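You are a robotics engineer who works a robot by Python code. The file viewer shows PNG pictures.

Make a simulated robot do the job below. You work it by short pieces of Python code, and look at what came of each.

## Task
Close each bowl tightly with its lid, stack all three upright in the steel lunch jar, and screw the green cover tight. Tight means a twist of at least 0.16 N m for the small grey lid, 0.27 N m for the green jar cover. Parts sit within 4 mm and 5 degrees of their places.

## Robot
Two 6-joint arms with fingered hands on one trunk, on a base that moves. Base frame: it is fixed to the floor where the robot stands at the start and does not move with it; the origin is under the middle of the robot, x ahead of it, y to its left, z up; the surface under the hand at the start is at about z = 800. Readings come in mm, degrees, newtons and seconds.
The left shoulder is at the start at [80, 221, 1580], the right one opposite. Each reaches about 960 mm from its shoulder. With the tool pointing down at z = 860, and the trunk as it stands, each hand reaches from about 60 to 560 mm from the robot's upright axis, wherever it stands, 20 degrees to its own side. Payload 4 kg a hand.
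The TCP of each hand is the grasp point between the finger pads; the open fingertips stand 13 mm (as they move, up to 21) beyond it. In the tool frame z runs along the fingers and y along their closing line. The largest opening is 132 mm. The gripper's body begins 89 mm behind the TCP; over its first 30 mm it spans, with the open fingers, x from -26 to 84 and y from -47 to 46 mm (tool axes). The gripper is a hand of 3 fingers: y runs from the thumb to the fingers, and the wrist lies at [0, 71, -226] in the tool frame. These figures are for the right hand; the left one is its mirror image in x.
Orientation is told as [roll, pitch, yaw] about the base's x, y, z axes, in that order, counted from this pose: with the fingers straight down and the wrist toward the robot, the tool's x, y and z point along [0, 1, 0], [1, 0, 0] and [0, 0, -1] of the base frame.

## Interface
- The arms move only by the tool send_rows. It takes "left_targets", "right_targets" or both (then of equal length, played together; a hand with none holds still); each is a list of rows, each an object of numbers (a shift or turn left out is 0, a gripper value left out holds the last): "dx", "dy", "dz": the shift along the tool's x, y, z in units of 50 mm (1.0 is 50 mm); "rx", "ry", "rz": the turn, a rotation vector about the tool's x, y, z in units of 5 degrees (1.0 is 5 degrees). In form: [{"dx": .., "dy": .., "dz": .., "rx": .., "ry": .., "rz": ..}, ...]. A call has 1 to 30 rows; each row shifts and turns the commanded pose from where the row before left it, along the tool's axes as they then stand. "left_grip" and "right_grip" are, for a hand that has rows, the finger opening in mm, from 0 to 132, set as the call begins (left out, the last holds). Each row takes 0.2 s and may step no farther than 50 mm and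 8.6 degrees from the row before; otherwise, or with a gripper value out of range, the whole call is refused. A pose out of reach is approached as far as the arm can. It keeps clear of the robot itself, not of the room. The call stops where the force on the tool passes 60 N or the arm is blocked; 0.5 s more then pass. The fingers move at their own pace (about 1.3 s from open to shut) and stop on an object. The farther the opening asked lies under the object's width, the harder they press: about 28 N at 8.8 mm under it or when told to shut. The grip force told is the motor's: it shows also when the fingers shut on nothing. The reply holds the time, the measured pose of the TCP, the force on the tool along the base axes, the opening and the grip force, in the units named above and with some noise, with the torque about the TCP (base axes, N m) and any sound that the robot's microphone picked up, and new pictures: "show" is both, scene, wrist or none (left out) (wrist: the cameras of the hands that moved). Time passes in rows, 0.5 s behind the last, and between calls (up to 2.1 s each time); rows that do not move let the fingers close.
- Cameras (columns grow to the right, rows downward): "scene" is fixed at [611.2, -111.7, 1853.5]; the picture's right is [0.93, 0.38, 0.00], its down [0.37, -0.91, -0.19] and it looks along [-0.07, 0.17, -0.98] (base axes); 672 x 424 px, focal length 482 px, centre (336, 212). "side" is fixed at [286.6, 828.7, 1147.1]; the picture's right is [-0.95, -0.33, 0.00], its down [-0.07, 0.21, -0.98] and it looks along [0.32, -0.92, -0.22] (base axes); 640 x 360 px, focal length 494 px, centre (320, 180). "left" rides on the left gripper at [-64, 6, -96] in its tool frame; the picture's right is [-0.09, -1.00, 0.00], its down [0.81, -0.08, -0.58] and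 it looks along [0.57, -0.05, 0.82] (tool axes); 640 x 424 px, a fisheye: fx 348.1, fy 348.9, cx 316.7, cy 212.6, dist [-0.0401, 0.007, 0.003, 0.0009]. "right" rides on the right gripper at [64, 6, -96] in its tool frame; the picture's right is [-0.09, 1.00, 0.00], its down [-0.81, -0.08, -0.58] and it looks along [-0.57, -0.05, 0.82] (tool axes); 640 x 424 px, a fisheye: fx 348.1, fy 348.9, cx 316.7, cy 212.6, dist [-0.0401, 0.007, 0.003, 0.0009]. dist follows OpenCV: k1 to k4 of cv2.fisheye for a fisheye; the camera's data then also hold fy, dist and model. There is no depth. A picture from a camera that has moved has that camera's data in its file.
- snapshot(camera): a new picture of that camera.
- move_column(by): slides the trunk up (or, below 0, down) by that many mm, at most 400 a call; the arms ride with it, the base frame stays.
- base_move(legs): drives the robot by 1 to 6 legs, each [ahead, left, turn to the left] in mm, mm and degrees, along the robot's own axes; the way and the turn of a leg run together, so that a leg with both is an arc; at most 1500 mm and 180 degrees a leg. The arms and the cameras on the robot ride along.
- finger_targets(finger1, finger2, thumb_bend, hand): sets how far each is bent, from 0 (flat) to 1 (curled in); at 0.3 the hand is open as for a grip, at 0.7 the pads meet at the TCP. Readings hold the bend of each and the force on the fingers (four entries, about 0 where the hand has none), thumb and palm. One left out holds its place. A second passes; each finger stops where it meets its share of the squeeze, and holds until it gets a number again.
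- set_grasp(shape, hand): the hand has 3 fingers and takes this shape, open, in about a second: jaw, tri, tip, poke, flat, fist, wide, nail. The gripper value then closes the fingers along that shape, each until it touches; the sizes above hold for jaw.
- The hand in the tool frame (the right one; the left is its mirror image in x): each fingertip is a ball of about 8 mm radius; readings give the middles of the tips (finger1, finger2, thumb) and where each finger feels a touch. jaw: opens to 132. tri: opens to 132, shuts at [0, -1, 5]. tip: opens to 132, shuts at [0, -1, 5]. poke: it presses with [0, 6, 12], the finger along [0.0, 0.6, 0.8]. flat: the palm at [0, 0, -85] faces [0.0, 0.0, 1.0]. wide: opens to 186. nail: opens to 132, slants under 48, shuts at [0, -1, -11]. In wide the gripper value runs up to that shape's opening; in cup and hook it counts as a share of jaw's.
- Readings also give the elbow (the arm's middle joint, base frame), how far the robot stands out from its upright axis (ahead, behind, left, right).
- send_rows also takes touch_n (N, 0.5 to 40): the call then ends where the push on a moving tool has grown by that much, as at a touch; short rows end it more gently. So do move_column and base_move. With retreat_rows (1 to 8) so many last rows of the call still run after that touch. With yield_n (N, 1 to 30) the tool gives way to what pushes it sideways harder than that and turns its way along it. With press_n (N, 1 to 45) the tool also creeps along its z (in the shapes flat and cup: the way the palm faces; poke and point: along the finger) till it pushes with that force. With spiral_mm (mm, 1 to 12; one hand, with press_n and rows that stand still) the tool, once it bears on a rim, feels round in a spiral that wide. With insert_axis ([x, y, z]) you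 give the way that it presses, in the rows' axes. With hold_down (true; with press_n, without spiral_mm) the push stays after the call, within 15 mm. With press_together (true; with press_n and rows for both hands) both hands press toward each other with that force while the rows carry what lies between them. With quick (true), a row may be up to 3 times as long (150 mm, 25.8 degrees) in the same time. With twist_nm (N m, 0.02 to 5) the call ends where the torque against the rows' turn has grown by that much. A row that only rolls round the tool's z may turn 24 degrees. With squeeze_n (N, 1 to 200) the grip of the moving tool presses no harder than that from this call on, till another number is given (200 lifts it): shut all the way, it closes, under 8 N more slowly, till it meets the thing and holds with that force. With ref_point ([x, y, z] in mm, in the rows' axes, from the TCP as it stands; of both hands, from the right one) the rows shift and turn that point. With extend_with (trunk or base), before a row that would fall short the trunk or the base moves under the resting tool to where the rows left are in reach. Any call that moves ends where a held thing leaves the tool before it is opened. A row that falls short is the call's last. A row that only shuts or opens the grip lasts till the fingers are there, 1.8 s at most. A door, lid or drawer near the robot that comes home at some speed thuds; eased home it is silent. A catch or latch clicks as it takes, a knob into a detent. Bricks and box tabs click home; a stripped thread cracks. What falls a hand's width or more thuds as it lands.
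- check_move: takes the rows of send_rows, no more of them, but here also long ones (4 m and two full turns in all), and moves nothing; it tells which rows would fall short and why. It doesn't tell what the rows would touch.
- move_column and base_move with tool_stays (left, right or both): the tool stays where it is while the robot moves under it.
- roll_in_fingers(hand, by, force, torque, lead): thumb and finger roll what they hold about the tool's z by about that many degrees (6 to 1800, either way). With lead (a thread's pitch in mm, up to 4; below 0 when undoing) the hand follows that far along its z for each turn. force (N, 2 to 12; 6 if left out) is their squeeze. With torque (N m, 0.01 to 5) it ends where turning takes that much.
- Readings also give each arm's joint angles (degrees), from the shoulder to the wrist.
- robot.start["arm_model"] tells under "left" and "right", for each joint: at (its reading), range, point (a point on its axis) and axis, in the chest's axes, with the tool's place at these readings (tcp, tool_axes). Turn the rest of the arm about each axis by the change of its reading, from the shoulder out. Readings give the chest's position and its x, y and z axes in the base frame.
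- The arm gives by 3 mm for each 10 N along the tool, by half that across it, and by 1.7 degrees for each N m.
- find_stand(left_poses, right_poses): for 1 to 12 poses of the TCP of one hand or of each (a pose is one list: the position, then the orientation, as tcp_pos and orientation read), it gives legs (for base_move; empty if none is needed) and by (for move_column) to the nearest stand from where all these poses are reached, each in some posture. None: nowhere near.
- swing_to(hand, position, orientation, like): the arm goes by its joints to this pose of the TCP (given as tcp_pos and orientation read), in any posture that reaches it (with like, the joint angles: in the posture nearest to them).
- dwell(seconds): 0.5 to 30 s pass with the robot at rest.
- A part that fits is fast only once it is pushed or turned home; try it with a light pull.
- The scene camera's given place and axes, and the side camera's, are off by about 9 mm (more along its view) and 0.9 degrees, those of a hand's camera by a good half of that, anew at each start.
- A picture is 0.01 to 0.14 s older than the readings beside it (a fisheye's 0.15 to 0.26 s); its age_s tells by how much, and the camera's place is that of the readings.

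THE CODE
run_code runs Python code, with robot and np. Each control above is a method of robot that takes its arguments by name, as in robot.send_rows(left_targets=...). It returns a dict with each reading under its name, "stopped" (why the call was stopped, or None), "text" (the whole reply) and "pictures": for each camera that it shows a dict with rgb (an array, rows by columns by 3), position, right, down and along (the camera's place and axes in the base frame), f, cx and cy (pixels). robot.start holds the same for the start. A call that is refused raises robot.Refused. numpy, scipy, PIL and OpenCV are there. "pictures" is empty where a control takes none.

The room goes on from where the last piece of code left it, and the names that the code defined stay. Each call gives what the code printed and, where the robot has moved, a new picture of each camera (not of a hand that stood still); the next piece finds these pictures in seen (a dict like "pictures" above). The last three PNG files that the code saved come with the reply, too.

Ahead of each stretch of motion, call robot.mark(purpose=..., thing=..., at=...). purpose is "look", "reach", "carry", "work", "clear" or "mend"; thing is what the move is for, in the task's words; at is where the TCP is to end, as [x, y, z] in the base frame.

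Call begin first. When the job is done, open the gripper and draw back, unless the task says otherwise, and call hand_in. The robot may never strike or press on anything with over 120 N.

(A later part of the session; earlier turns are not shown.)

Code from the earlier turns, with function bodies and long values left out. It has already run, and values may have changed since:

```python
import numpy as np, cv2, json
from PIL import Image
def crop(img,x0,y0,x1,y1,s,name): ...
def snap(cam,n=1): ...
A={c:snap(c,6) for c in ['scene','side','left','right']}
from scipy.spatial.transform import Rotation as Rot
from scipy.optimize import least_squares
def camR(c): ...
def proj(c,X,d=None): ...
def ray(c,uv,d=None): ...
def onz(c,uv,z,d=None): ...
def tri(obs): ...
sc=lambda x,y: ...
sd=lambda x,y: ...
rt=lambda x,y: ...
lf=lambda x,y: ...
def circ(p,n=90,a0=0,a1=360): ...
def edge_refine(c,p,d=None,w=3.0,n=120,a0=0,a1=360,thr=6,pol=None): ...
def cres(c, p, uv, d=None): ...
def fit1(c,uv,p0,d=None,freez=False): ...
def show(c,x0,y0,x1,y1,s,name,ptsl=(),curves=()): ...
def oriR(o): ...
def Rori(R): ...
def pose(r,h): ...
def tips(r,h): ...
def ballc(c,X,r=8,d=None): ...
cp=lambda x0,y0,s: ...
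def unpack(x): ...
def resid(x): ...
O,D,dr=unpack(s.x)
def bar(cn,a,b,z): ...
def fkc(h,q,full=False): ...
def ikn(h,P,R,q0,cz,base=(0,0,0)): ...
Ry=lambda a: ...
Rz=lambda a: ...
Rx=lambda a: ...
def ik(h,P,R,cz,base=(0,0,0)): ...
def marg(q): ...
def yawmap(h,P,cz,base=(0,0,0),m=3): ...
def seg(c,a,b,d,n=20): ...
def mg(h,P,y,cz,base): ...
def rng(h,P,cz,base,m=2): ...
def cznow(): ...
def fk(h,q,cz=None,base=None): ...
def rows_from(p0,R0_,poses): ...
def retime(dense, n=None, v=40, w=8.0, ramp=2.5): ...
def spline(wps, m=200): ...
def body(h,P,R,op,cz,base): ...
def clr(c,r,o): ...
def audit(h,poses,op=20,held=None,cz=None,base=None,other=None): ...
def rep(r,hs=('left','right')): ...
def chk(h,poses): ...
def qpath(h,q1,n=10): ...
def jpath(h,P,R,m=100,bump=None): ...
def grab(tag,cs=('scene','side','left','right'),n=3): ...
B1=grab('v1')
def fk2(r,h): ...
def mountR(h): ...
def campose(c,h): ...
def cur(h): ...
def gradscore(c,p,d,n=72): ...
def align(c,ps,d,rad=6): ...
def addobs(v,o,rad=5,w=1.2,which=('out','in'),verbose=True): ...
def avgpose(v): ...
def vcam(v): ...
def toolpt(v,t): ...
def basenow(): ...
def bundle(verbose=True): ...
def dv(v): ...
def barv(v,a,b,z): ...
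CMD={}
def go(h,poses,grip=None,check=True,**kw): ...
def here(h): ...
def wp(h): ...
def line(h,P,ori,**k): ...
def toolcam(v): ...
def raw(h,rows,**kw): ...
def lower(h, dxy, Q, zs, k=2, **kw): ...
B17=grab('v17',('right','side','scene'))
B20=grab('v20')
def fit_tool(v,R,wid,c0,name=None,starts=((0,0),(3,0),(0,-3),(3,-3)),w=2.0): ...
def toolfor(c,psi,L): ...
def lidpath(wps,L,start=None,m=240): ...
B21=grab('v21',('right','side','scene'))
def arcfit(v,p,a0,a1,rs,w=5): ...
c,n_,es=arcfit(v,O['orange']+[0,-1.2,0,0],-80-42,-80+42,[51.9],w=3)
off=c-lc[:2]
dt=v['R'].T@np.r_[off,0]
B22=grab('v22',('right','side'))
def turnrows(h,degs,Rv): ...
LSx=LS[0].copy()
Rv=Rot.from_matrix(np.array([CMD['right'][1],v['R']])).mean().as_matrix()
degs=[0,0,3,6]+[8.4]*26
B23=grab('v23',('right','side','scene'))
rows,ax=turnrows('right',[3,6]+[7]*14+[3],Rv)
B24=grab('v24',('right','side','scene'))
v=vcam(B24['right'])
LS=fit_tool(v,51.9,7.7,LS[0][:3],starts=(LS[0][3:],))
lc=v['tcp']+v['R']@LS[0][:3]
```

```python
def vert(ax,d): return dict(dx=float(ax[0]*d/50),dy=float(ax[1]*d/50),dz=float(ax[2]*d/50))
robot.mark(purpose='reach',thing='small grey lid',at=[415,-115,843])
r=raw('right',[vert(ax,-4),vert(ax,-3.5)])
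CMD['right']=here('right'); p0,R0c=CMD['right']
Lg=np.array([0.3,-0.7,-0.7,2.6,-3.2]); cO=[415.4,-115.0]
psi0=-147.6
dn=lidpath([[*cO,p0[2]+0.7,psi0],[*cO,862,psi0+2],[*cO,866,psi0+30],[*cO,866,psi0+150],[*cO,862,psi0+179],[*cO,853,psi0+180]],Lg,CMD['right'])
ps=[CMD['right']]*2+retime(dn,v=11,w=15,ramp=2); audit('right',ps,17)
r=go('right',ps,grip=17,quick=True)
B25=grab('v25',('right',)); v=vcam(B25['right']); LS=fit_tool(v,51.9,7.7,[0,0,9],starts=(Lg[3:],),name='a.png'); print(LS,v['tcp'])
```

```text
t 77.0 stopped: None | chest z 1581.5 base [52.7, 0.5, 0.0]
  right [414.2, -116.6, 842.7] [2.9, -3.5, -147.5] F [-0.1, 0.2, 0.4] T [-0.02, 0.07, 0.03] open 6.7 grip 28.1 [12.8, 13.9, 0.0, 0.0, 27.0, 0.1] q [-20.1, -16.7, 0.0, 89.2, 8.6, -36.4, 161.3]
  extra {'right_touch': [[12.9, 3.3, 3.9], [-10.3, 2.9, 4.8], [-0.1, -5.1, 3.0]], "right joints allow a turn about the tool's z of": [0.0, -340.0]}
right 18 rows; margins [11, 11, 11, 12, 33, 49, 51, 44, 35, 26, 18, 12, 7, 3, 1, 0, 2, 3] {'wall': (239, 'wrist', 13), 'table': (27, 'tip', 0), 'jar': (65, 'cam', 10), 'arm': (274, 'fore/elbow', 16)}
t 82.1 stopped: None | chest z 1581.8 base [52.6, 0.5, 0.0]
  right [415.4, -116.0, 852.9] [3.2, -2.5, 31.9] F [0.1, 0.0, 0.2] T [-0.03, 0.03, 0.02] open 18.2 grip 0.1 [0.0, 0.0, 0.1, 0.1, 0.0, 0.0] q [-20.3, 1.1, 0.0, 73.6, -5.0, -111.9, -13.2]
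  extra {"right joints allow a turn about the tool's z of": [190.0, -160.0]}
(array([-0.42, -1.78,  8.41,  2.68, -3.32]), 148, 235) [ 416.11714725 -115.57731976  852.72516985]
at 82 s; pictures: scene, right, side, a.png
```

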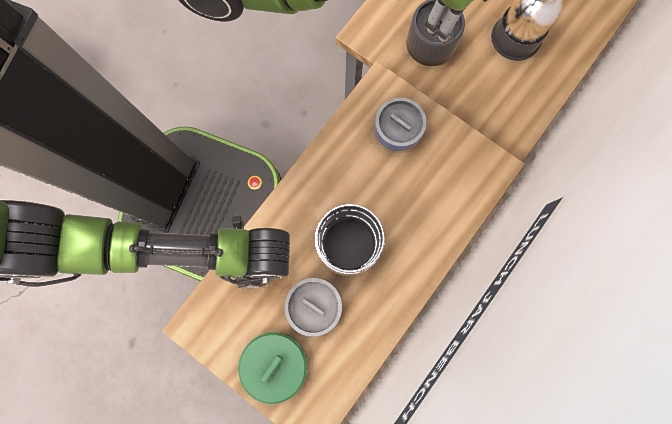

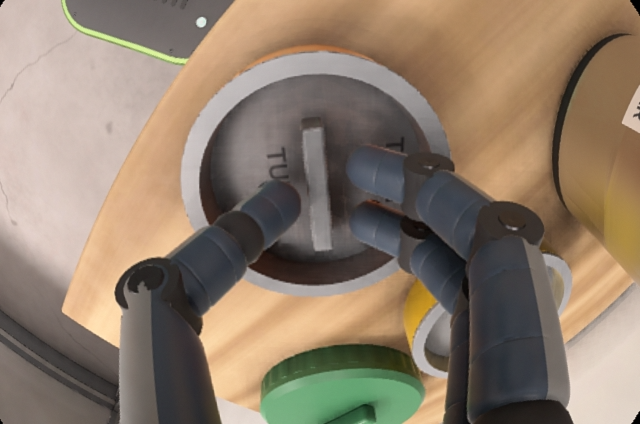

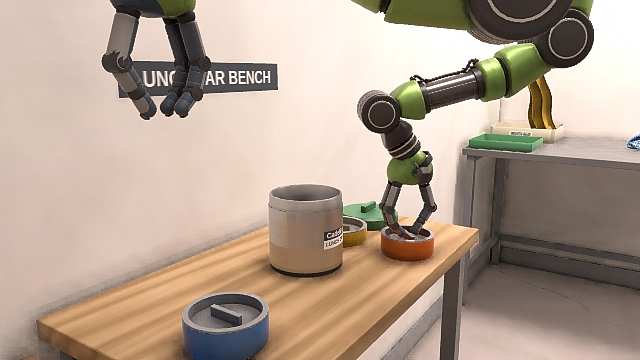

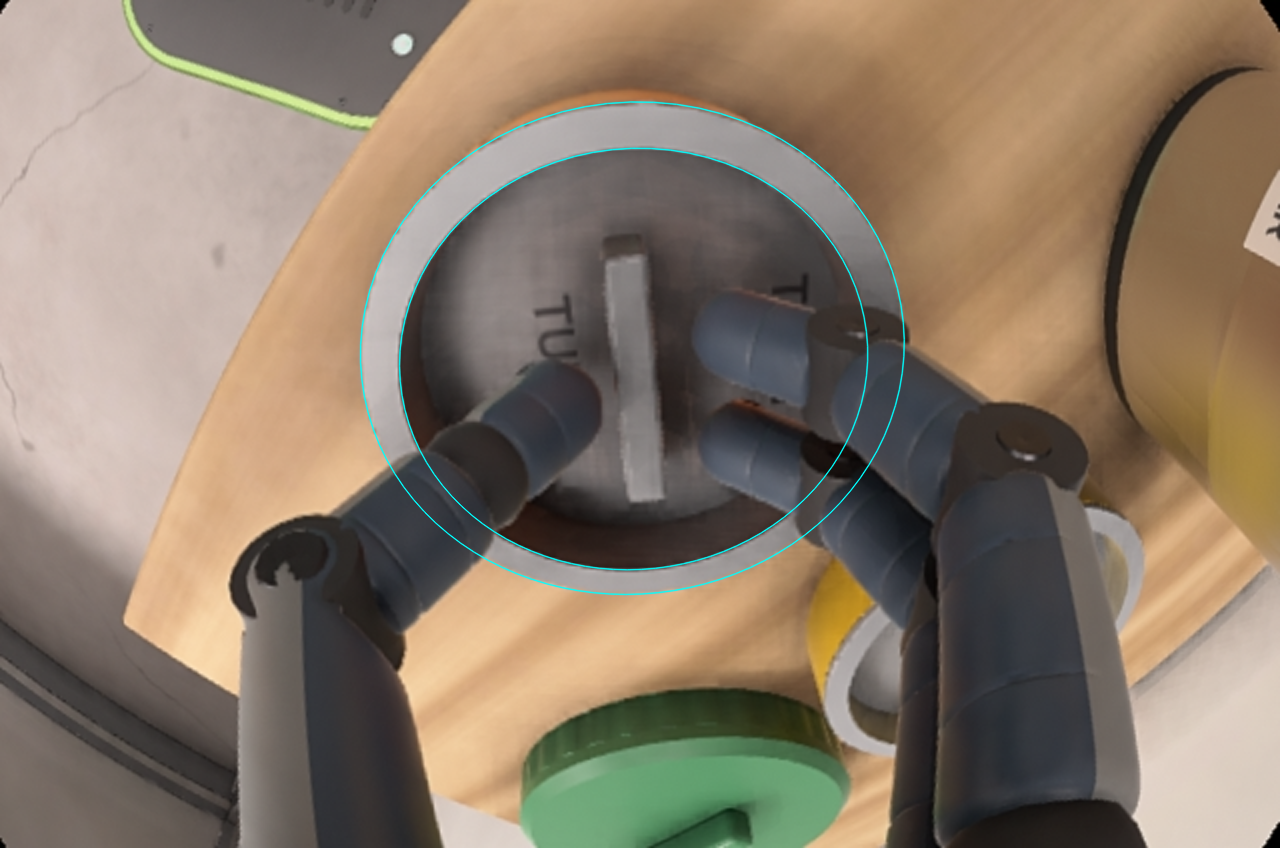

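```python
r=lower('right',[0,-0.8],[0,0,0],[3,2.5]+[1.2]*6,touch_n=3.5)
r=raw('right',[dict(dz=0.0)]*2,grip=0)
B26=grab('v26',('right',)); v=vcam(B26['right']); LS=fit_tool(v,51.9,7.7,[0,-1,-0.5],starts=(Lg[3:],)); print(LS,v['tcp'])
if r['right_grasp_force']>20 and r['right_opening']>3 and LS[0][2]<1.5:
    Rv=Rot.from_matrix(np.array([CMD['right'][1],v['R']])).mean().as_matrix()
    rows,ax=turnrows('right',[0,0,0,2]+[4.5]*26,Rv)
    robot.mark(purpose='work',thing='small grey lid',at=[415,-115,842])
    r=raw('right',rows,press_n=22,insert_axis=ax.round(4).tolist(),twist_nm=0.15,ref_point=[float(LS[0][0]),float(LS[0][1]),0.0])
    B27=grab('v27',('right','side','scene')); v=vcam(B27['right']); LS=fit_tool(v,51.9,7.7,LS[0][:3],starts=(LS[0][3:],)); print(LS)
    lc=v['tcp']+v['R']@LS[0][:3]; print(lc, (v['R']@Rot.from_rotvec([*LS[0][3:],0],degrees=True).as_matrix())[:,2])
    show(B27['side'],360,190,460,270,12,'a.png',curves=[proj(B27['side'],circ(O['orange']),D['side'])])
```

```text
t 84.0 stopped: stopped in row 7 (right hand): the force on the tool changed by as much as was asked; the commanded pose now lies on the row's line, as far along as the tool got | chest z 1581.7 base [52.6, 0.5, 0.0]
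  right [416.3, -115.1, 844.7] [3.3, -2.4, 32.0] F [-0.6, 0.8, 2.0] T [-0.02, 0.06, -0.04] open 17.2 grip 0.1 [0.1, 0.0, 0.0, 0.0, 2.8, 0.0] q [-20.2, 1.7, 0.0, 71.6, -4.9, -110.5, -13.0]
  extra {'right_touch': [None, None, [-4.5, -19.5, 15.0]], "right joints allow a turn about the tool's z of": [190.0, -150.0], 'stopped in row 7 (right hand)': "the force on the tool changed by as much as was asked; the commanded pose now lies on the row's line, as far along as the tool got"}
t 85.5 stopped: None | chest z 1581.7 base [52.6, 0.5, 0.0]
  right [416.1, -115.9, 843.7] [3.3, -2.6, 31.9] F [-0.5, -0.3, -0.3] T [0.01, -0.03, -0.02] open 6.2 grip 27.9 [13.0, 12.9, 0.0, 0.1, 25.9, 0.1] q [-20.2, 1.6, 0.0, 71.5, -4.9, -110.2, -13.0]
  extra {'left_mean force': [-0.07, -0.15, 0.0], 'right_mean force': [-0.31, 0.04, 1.98], 'right_touch': [[11.8, 4.5, 3.5], [-12.2, 5.3, 3.9], [0.8, -3.0, 3.2]], "right joints allow a turn about the tool's z of": [190.0, -150.0]}
(array([-0.13,  1.8 , -1.11,  3.08, -3.22]), 158, 244) [ 415.40009306 -115.69694126  843.49488779]
t 87.6 stopped: stopped in row 7 (right hand): the torque grew by the amount asked; the commanded pose is now the measured one | chest z 1582.5 base [52.7, 0.5, 0.0]
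  right [417.0, -115.1, 841.9] [2.8, -2.9, 20.9] F [-1.3, 0.0, 3.2] T [0.02, -0.05, 0.02] open 7.2 grip 28.0 [14.2, 14.6, 0.1, 0.1, 28.9, 0.0] q [-18.8, 1.3, 0.0, 71.8, 0.8, -110.2, -3.1]
  extra {'right_touch': [[10.9, 4.8, 3.9], [-12.1, 4.8, 4.9], [-0.6, -3.1, 3.2]], "right joints allow a turn about the tool's z of": [170.0, -160.0], 'stopped in row 7 (right hand)': 'the torque grew by the amount asked; the commanded pose is now the measured one'}
(array([-0.13,  1.63, -1.5 ,  3.31, -2.84]), 147, 243)
[ 417.73969201 -114.4130378   843.1175565 ] [-0.00593801 -0.00468183 -0.99997141]
at 88 s; pictures: scene, right, side, a.png
```

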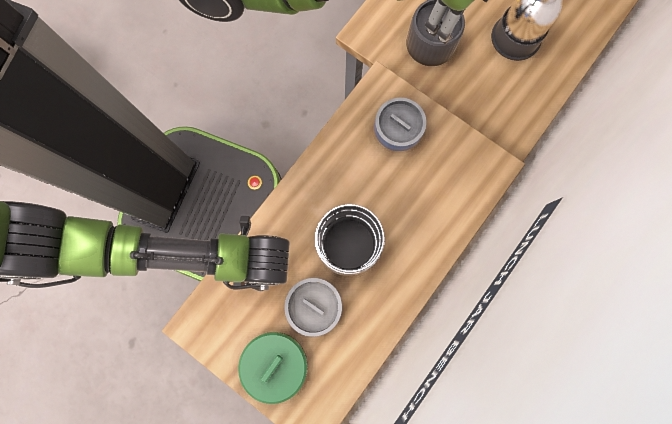

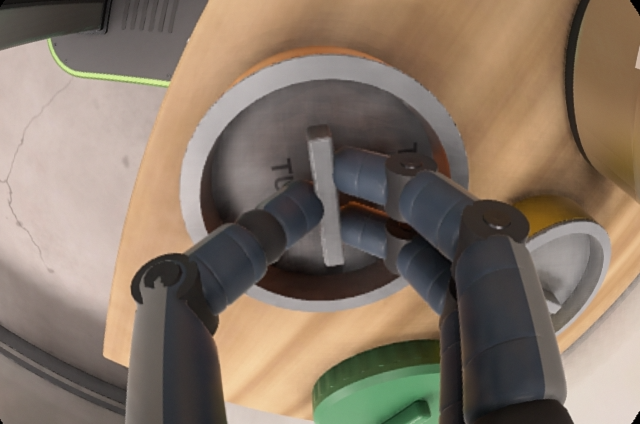

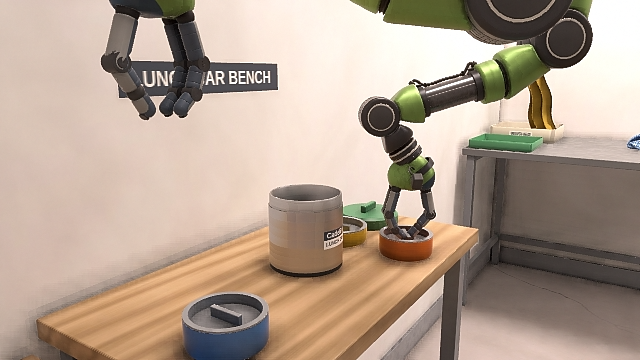

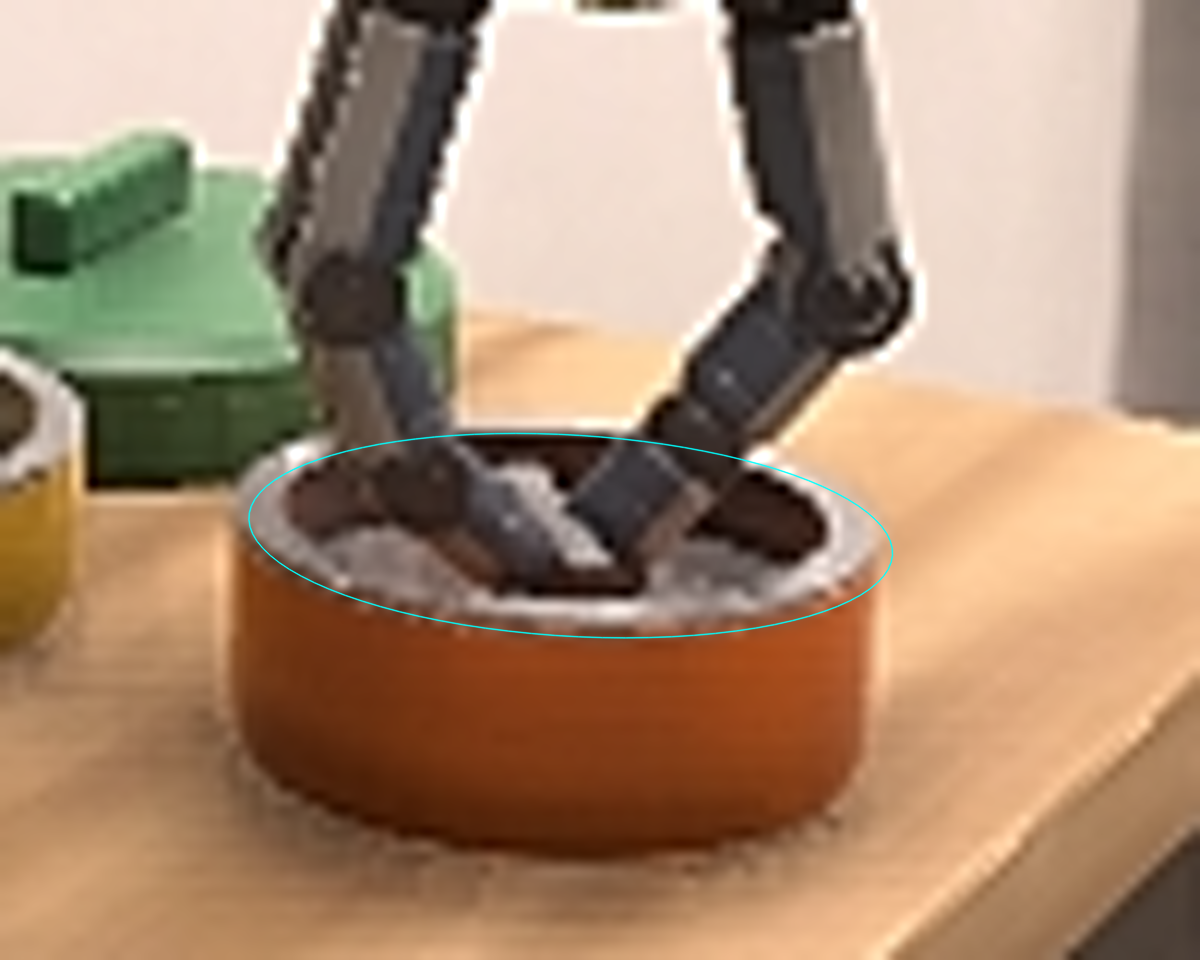

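```python
Rv=v['R']
rows,ax=turnrows('right',[0,0,0,0]+[1.5]*5+[0],Rv)
r=raw('right',rows,press_n=24,insert_axis=ax.round(4).tolist(),twist_nm=0.30,ref_point=[float(LS[0][0]),float(LS[0][1]),0.0])
B28=grab('v28',('right','side')); v=vcam(B28['right']); LS=fit_tool(v,51.9,7.7,LS[0][:3],starts=(LS[0][3:],)); print(LS)
lc=v['tcp']+v['R']@LS[0][:3]; print(lc, (v['R']@Rot.from_rotvec([*LS[0][3:],0],degrees=True).as_matrix())[:,2])
im=np.concatenate([B27['right']['rgb'][100:290,260:400],B28['right']['rgb'][100:290,260:400]],1); crop(im,0,0,280,190,5,'a.png')
```

```text
t 90.5 stopped: None | chest z 1581.5 base [52.7, 0.5, 0.0]
  right [417.9, -114.1, 842.9] [2.4, -3.2, 14.3] F [-2.7, -1.2, 24.6] T [-0.13, -0.17, 0.24] open 8.0 grip 28.5 [12.8, 24.3, 0.0, 0.0, 42.9, 0.1] q [-17.7, 1.4, 0.0, 71.4, 4.2, -109.4, 2.5]
  extra {'right_touch': [[11.3, 4.0, 3.7], [-13.0, 6.7, 6.6], [-1.6, -4.2, 5.1]], "right joints allow a turn about the tool's z of": [160.0, -170.0]}
(array([-0.19,  1.71, -1.74,  3.6 , -2.59]), 147, 245)
[ 418.59584284 -113.70650121  844.37597677] [-0.00553203 -0.00473547 -0.99997349]
at 91 s; pictures: scene, right, side, a.png
```

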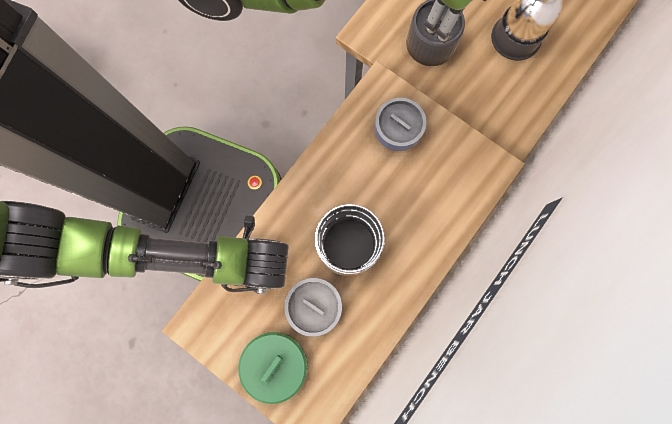

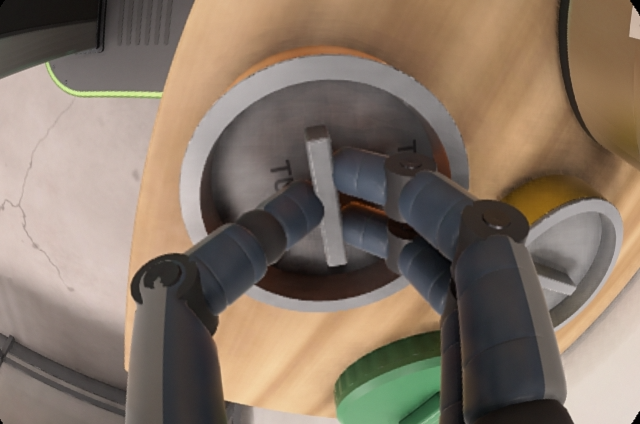

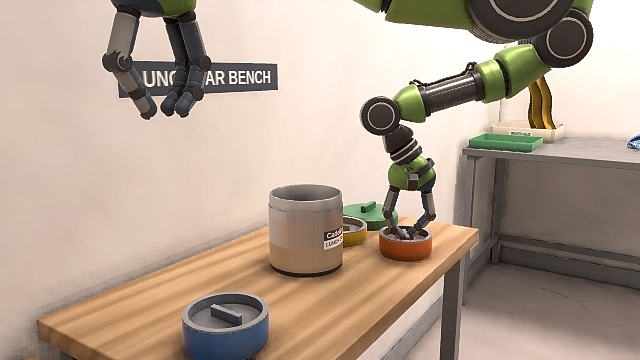

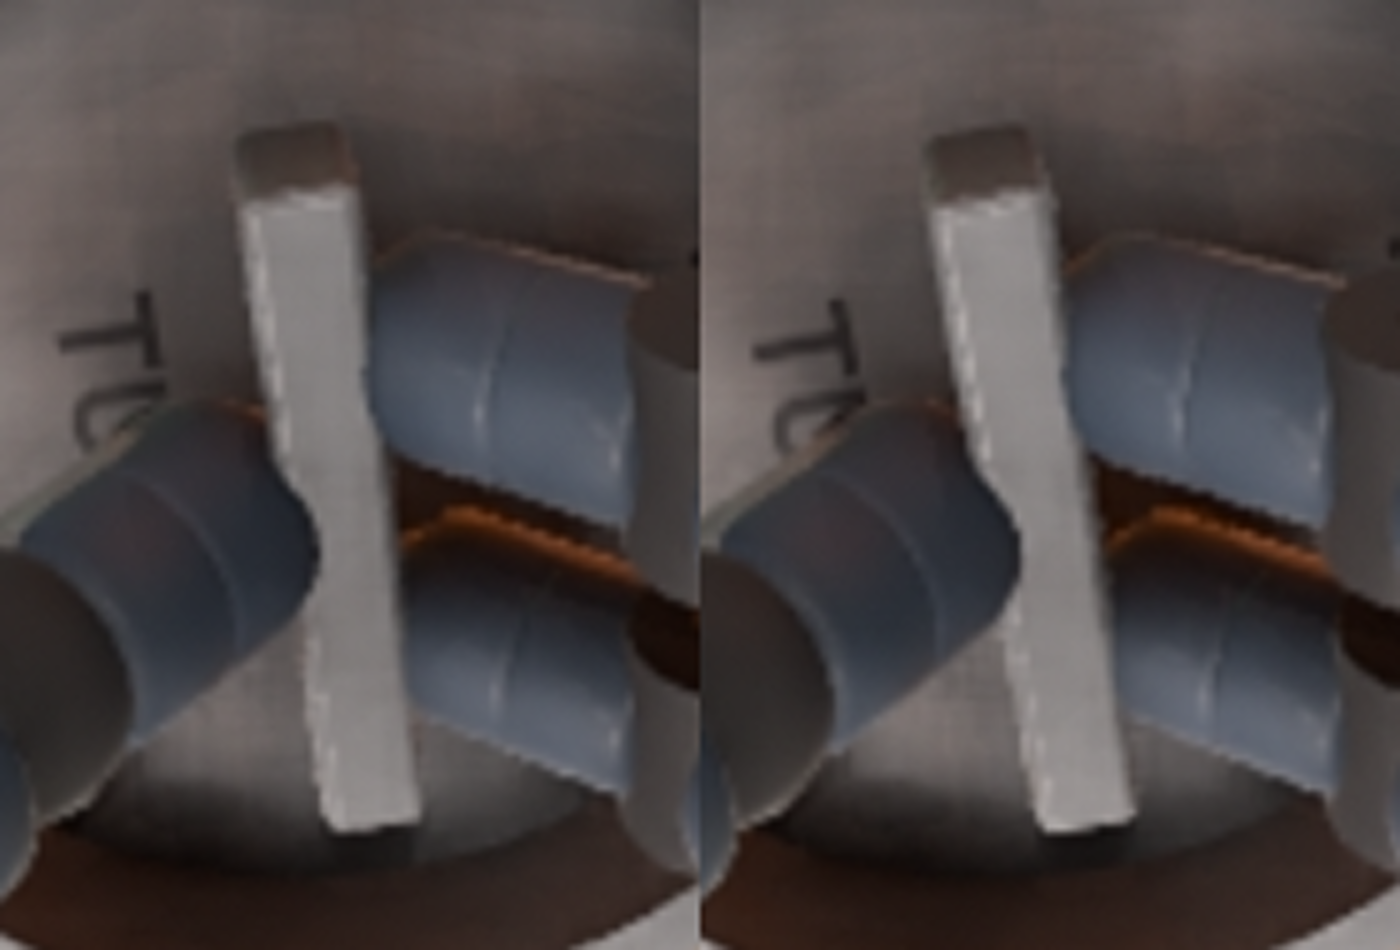

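```python
rows,ax=turnrows('right',[1,1,1,0,0],Rv)
r=raw('right',rows,press_n=26,insert_axis=ax.round(4).tolist(),twist_nm=0.14,ref_point=[float(LS[0][0]),float(LS[0][1]),0.0])
B29=grab('v29',('right','side')); v=vcam(B29['right']); LS=fit_tool(v,51.9,7.7,LS[0][:3],starts=(LS[0][3:],)); print(LS)
im=np.concatenate([B28['right']['rgb'][100:290,260:400],B29['right']['rgb'][100:290,260:400]],1); crop(im,0,0,280,190,4,'a.png')
```

```text
t 91.7 stopped: None | chest z 1581.5 base [52.6, 0.5, 0.0]
  right [418.2, -113.9, 842.7] [2.4, -3.0, 11.1] F [-4.0, 0.1, 25.9] T [-0.17, -0.16, 0.24] open 8.2 grip 27.9 [12.9, 25.7, 0.0, 0.1, 44.9, 0.1] q [-17.2, 1.5, 0.0, 71.2, 5.9, -109.2, 5.3]
  extra {'left_mean force': [-0.01, -0.23, 0.17], 'right_mean force': [-3.26, 0.37, 26.58], 'right_touch': [[11.4, 4.3, 3.3], [-13.8, 6.4, 8.1], [-0.9, -3.7, 5.0]], "right joints allow a turn about the tool's z of": [160.0, -170.0]}
(array([-0.14,  1.83, -1.99,  3.5 , -2.4 ]), 151, 247)
at 92 s; pictures: scene, right, side, a.png
```

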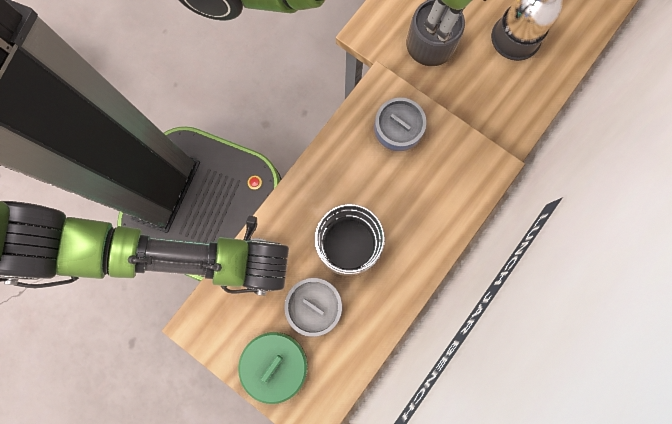

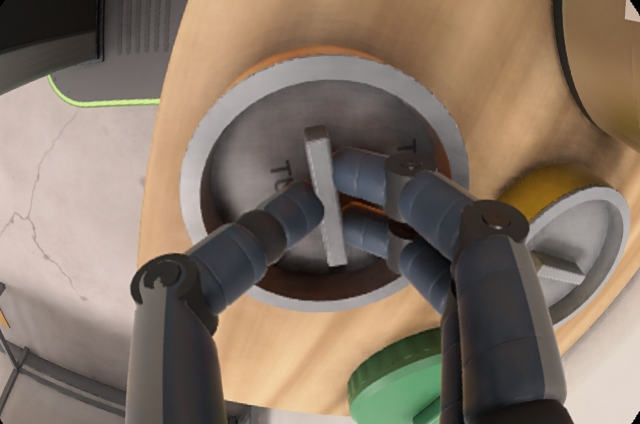

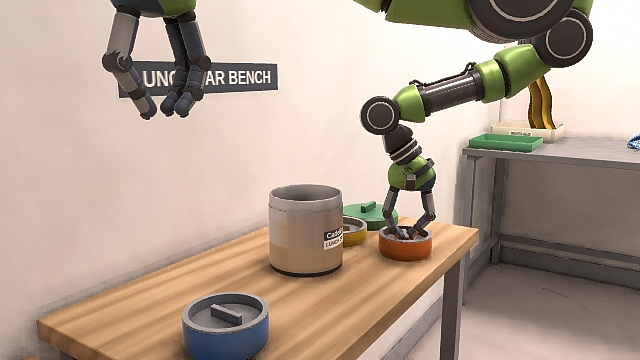

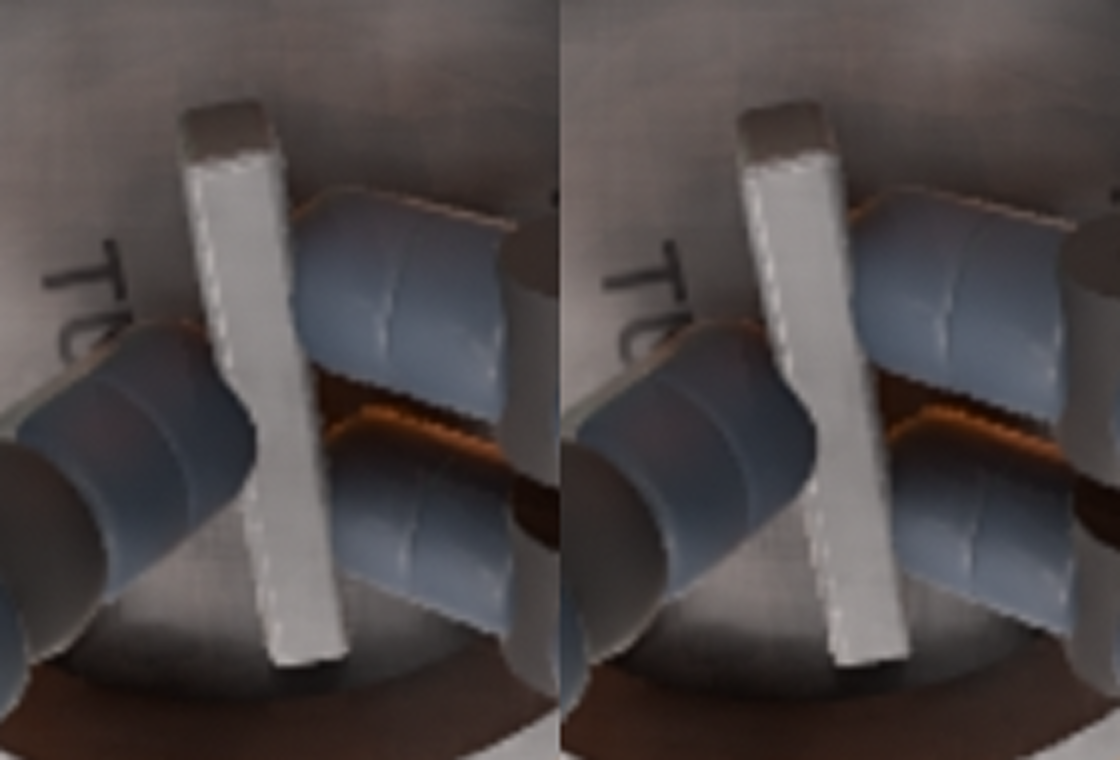

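```python
rows,ax=turnrows('right',[0,0,0]+[1.5]*5+[0],Rv)
r=raw('right',rows,press_n=38,insert_axis=ax.round(4).tolist(),twist_nm=0.16,ref_point=[float(LS[0][0]),float(LS[0][1]),0.0])
B30=grab('v30',('right','side')); v=vcam(B30['right']); LS=fit_tool(v,51.9,7.7,LS[0][:3],starts=(LS[0][3:],)); print(LS)
im=np.concatenate([B29['right']['rgb'][100:290,260:400],B30['right']['rgb'][100:290,260:400]],1); crop(im,0,0,280,190,4,'a.png')
```

```text
t 93.8 stopped: None | chest z 1582.1 base [52.6, 0.5, 0.0]
  right [418.3, -113.2, 840.9] [2.1, -3.3, 3.9] F [-5.2, -0.5, 36.7] T [-0.24, -0.16, 0.28] open 9.0 grip 28.1 [13.7, 29.5, 0.1, 0.1, 51.4, 0.0] q [-16.3, 1.3, 0.0, 71.4, 9.6, -108.2, 11.7]
  extra {'right_touch': [[11.2, 3.6, 4.1], [-14.5, 8.0, 7.9], [-1.5, -4.1, 4.9]], "right joints allow a turn about the tool's z of": [150.0, -180.0]}
(array([-0.12,  2.05, -2.62,  3.87, -2.06]), 157, 246)
at 94 s; pictures: scene, right, side, a.png
```

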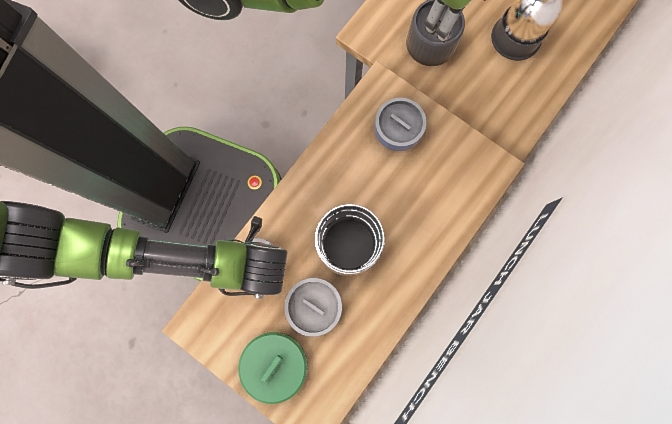

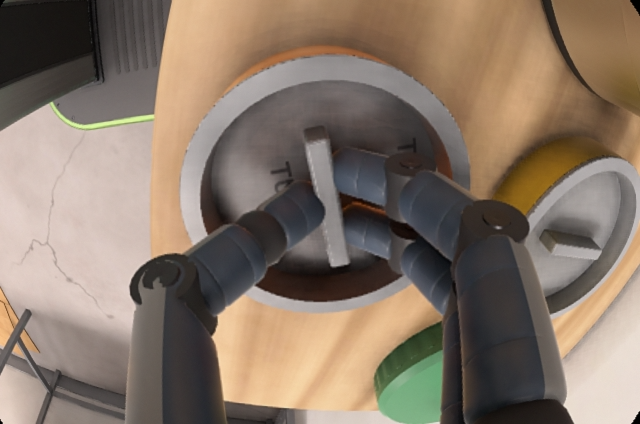

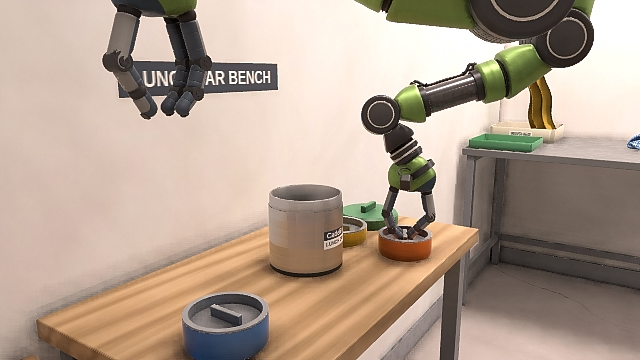

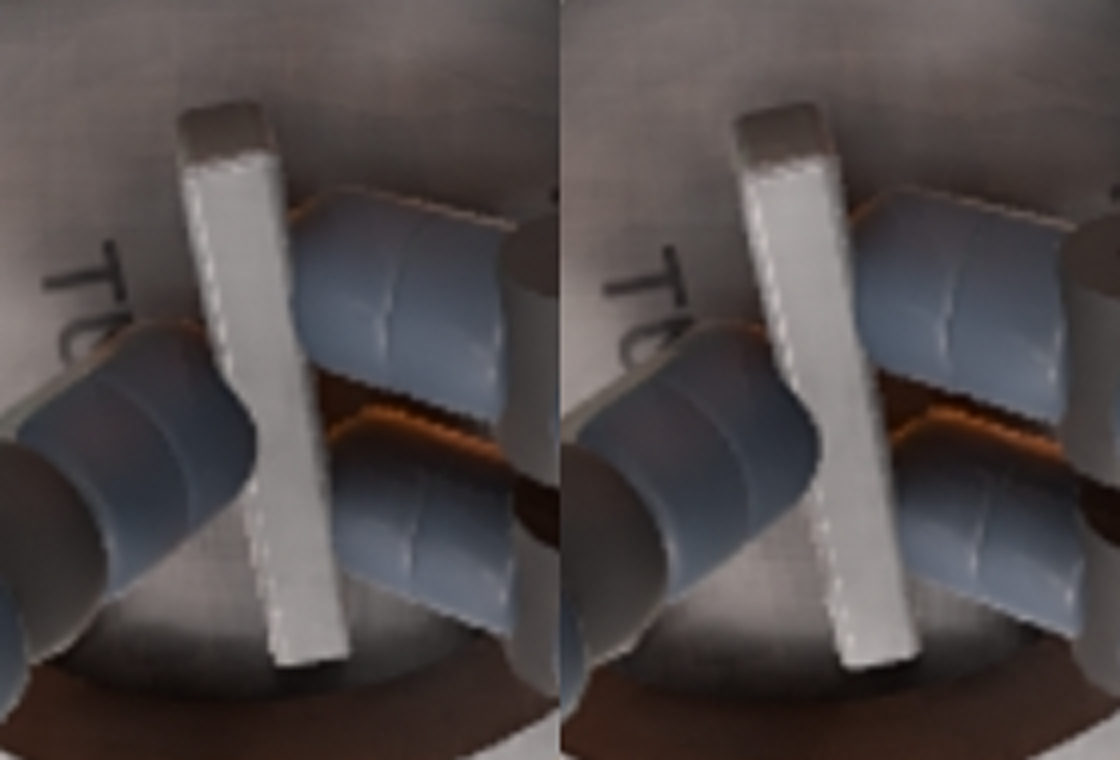

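```python
rows,ax=turnrows('right',[2]+[3]*5+[1,0],Rv)
r=raw('right',rows,press_n=38,insert_axis=ax.round(4).tolist(),twist_nm=0.15,ref_point=[float(LS[0][0]),float(LS[0][1]),0.0])
B31=grab('v31',('right','side')); v=vcam(B31['right']); LS=fit_tool(v,51.9,7.7,LS[0][:3],starts=(LS[0][3:],)); print(LS,v['tcp'])
im=np.concatenate([np.concatenate([b['side']['rgb'][215:270,372:442] for b in(B24,B27)],1),np.concatenate([b['side']['rgb'][215:270,372:442] for b in(B30,B31)],1)],0); crop(im,0,0,140,110,9,'a.png')
```

```text
t 96.0 stopped: stopped in row 7 (right hand): the torque grew by the amount asked; the commanded pose is now the measured one | chest z 1579.8 base [52.6, 0.5, 0.0]
  right [422.5, -111.4, 841.5] [2.0, -3.9, -13.1] F [-1.8, 0.9, 4.7] T [-0.03, 0.01, 0.08] open 8.3 grip 28.0 [13.0, 17.4, 0.1, 0.0, 29.5, 0.0] q [-14.3, -0.4, 0.0, 73.9, 17.8, -104.9, 26.3]
  extra {'right_touch': [[11.1, 4.2, 4.2], [-12.6, 6.6, 5.7], [-0.2, -3.3, 2.9]], "right joints allow a turn about the tool's z of": [130.0, -200.0], 'stopped in row 7 (right hand)': 'the torque grew by the amount asked; the commanded pose is now the measured one'}
(array([-0.19,  2.56, -2.53,  4.17, -2.2 ]), 163, 244) [ 421.94985547 -111.92042574  841.70306877]
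at 96 s; pictures: scene, right, left, side, a.png
```

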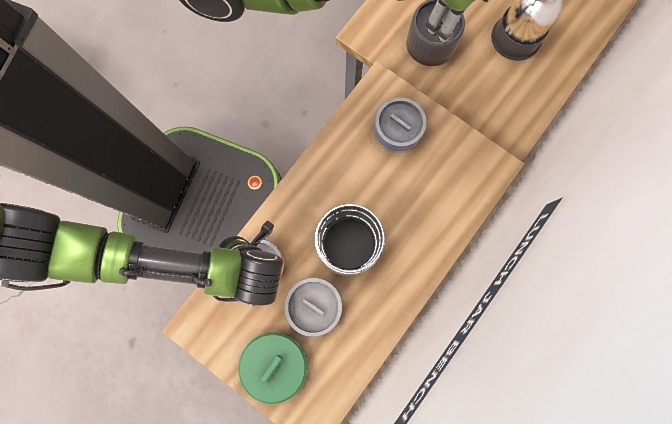

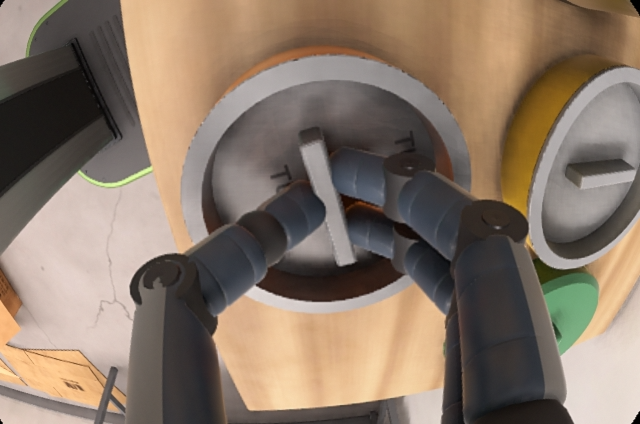

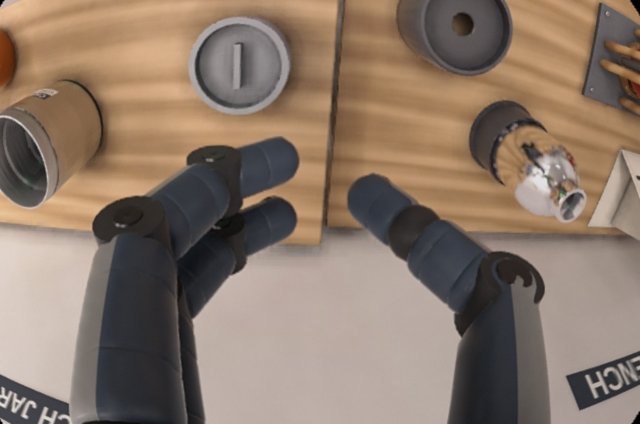

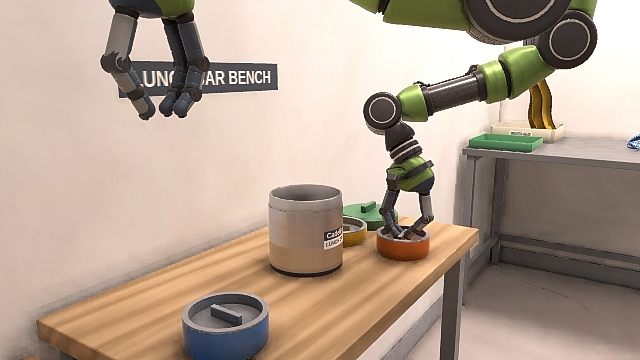

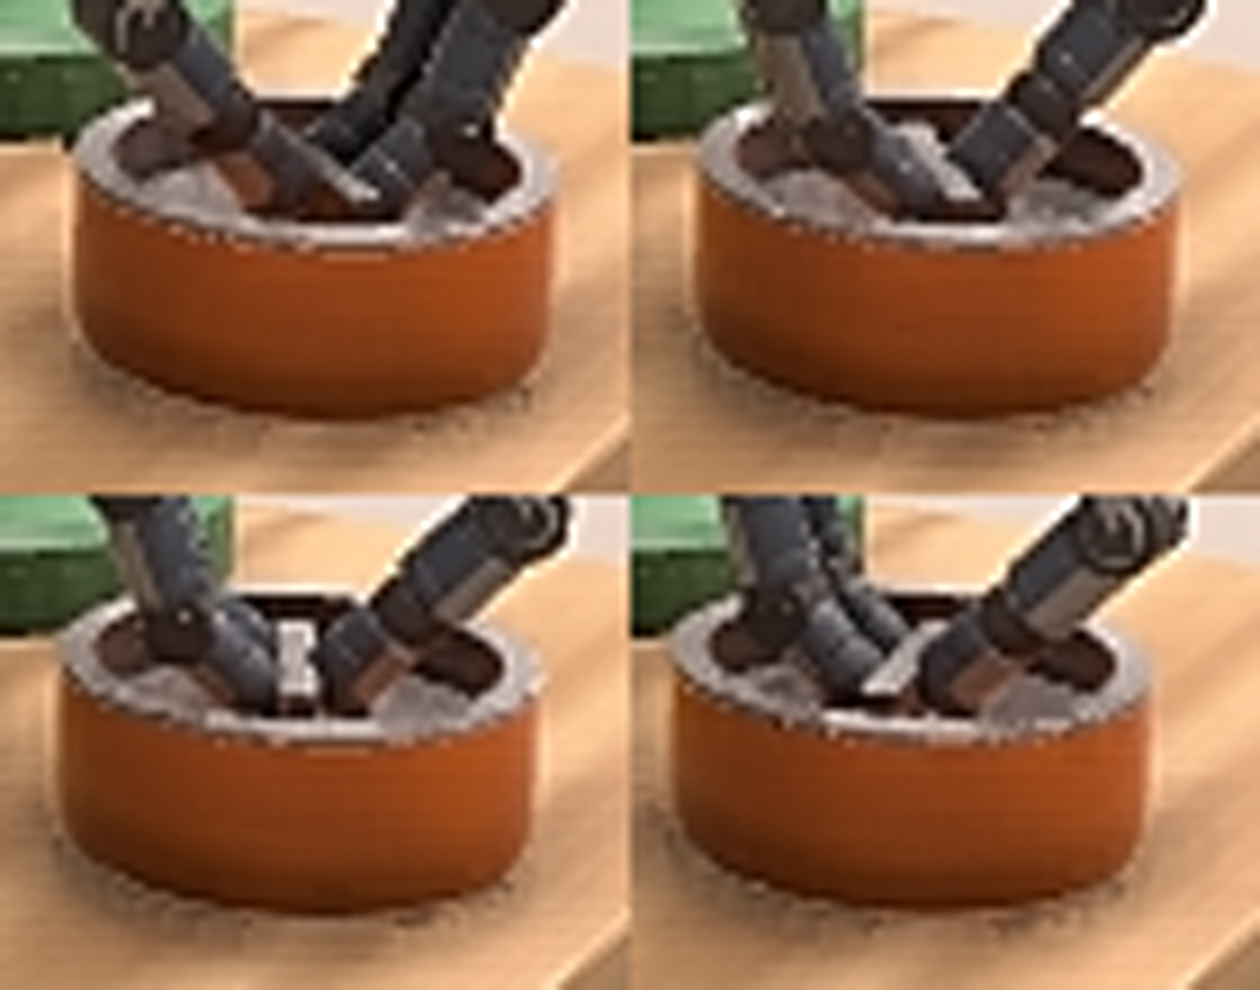

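```python
Rv=v['R']
rows,ax=turnrows('right',[0,0,2,2,2,2],Rv)
r=raw('right',rows,press_n=15,insert_axis=ax.round(4).tolist(),ref_point=[float(LS[0][0]),float(LS[0][1]),0.0])
B32=grab('v32',('right','side','scene')); v=vcam(B32['right']); LS=fit_tool(v,51.9,7.7,LS[0][:3],starts=(LS[0][3:],)); print(LS,v['tcp'])
# look into the jar for floor depth and steps
show(B32['scene'],305,195,395,285,12,'a.png',curves=[proj(B32['scene'],circ([586.1,-2.2,z,rr]),D['scene']) for z,rr in((939.4,64.7),(806,54))])
```

```text
t 97.6 stopped: None | chest z 1581.6 base [52.6, 0.5, 0.0]
  right [422.6, -110.9, 841.3] [2.1, -4.1, -20.6] F [0.8, -0.5, 16.0] T [-0.19, -0.08, 0.23] open 8.5 grip 27.7 [11.9, 24.2, 0.0, 0.0, 34.0, 0.1] q [-13.4, -1.0, 0.0, 74.3, 21.1, -102.6, 32.3]
  extra {'right_touch': [[10.6, 3.9, 4.5], [-14.5, 7.7, 7.2], [0.1, -2.9, 3.2]], "right joints allow a turn about the tool's z of": [120.0, -210.0]}
(array([-0.2 ,  2.02, -2.13,  4.41, -1.79]), 162, 245) [ 421.71425937 -111.45441431  841.31995842]
at 98 s; pictures: scene, right, side, a.png
```

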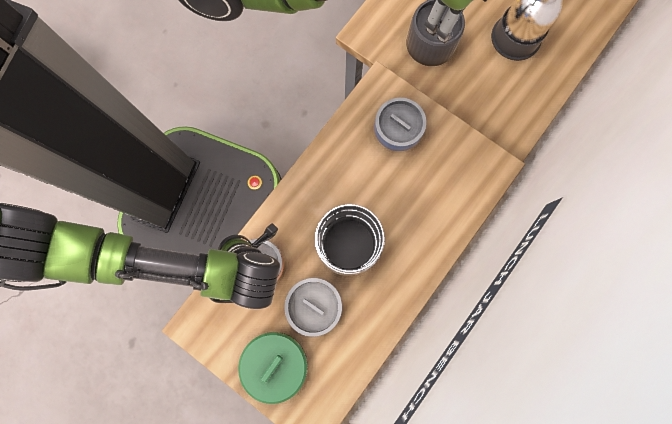

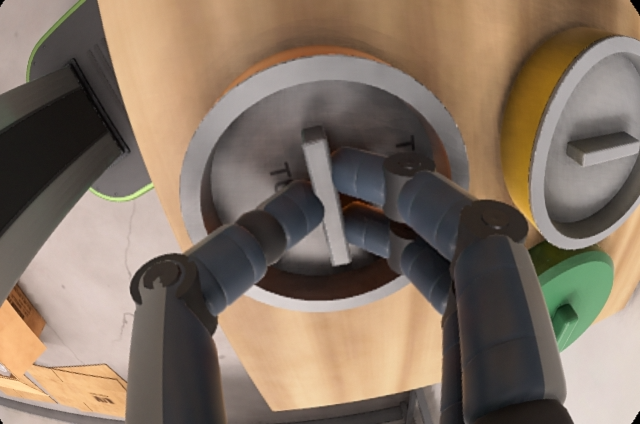

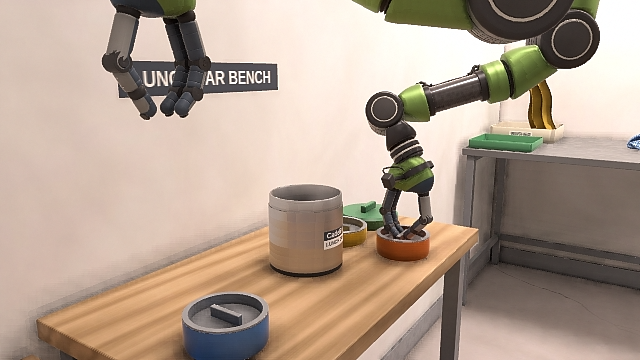

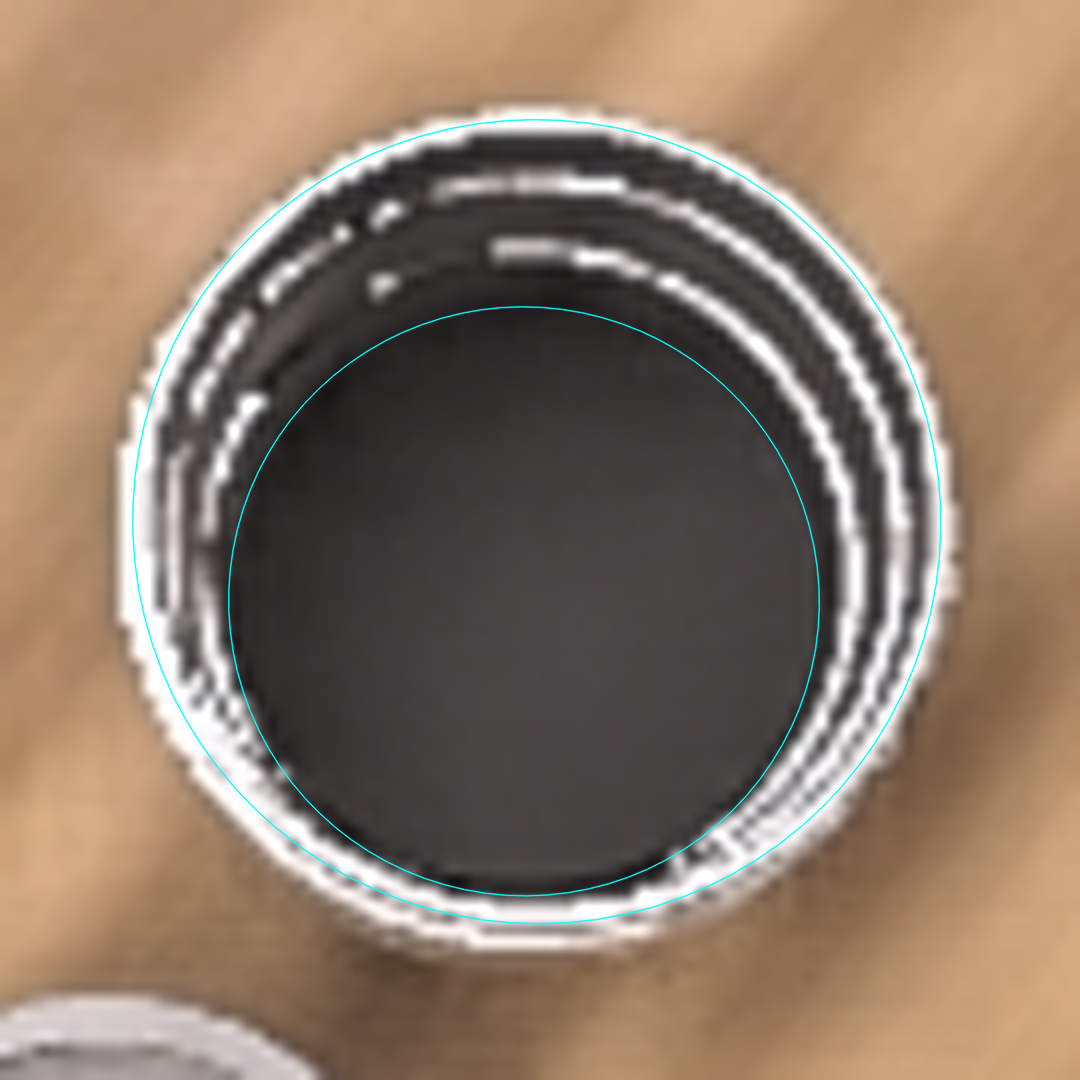

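```python
for b in(B17,B21,B24,B25,B22): vcam(b['right'])
J=O['jar']
def ringfit(v,z,R,a0,a1,w=5,pol=None):
    p=np.array([J[0],J[1],z,R]); d=dv(v); e=edge_refine(v,p,d,w=w,n=50,a0=a0,a1=a1,pol=pol); return e,np.linalg.norm(onz(v,e,z,d)[:,:2]-J[:2],axis=1)
ims=[]
for b,h,box in((B17,'right',(250,240,450,400)),(B25,'right',(490,20,640,220)),(B24,'right',(0,100,140,360)),(B1,'left',(0,0,200,160)),(B20,'left',(0,60,130,220))):
    v=b[h]; show(v,*box,3,'t.png',curves=[proj(v,circ([J[0],J[1],z,R]),dv(v)) for z,R in((806,67),(J[2],J[3]))]); ims.append(np.array(Image.open('t.png')))
H=max(i.shape[0] for i in ims); ims=[np.pad(i,((0,H-i.shape[0]),(0,0),(0,0))) for i in ims]
Image.fromarray(np.concatenate(ims[:3],1)).save('a.png'); Image.fromarray(np.concatenate(ims[3:],1)[:490]).save('b.png')
v=A['side']; show(v,255,175,360,285,9,'c.png',curves=[proj(v,circ([J[0],J[1],z,R]),D['side']) for z,R in((806,67),(J[2],J[3]),(920,67))])
```

```text
at 98 s; pictures: a.png, b.png, c.png
```

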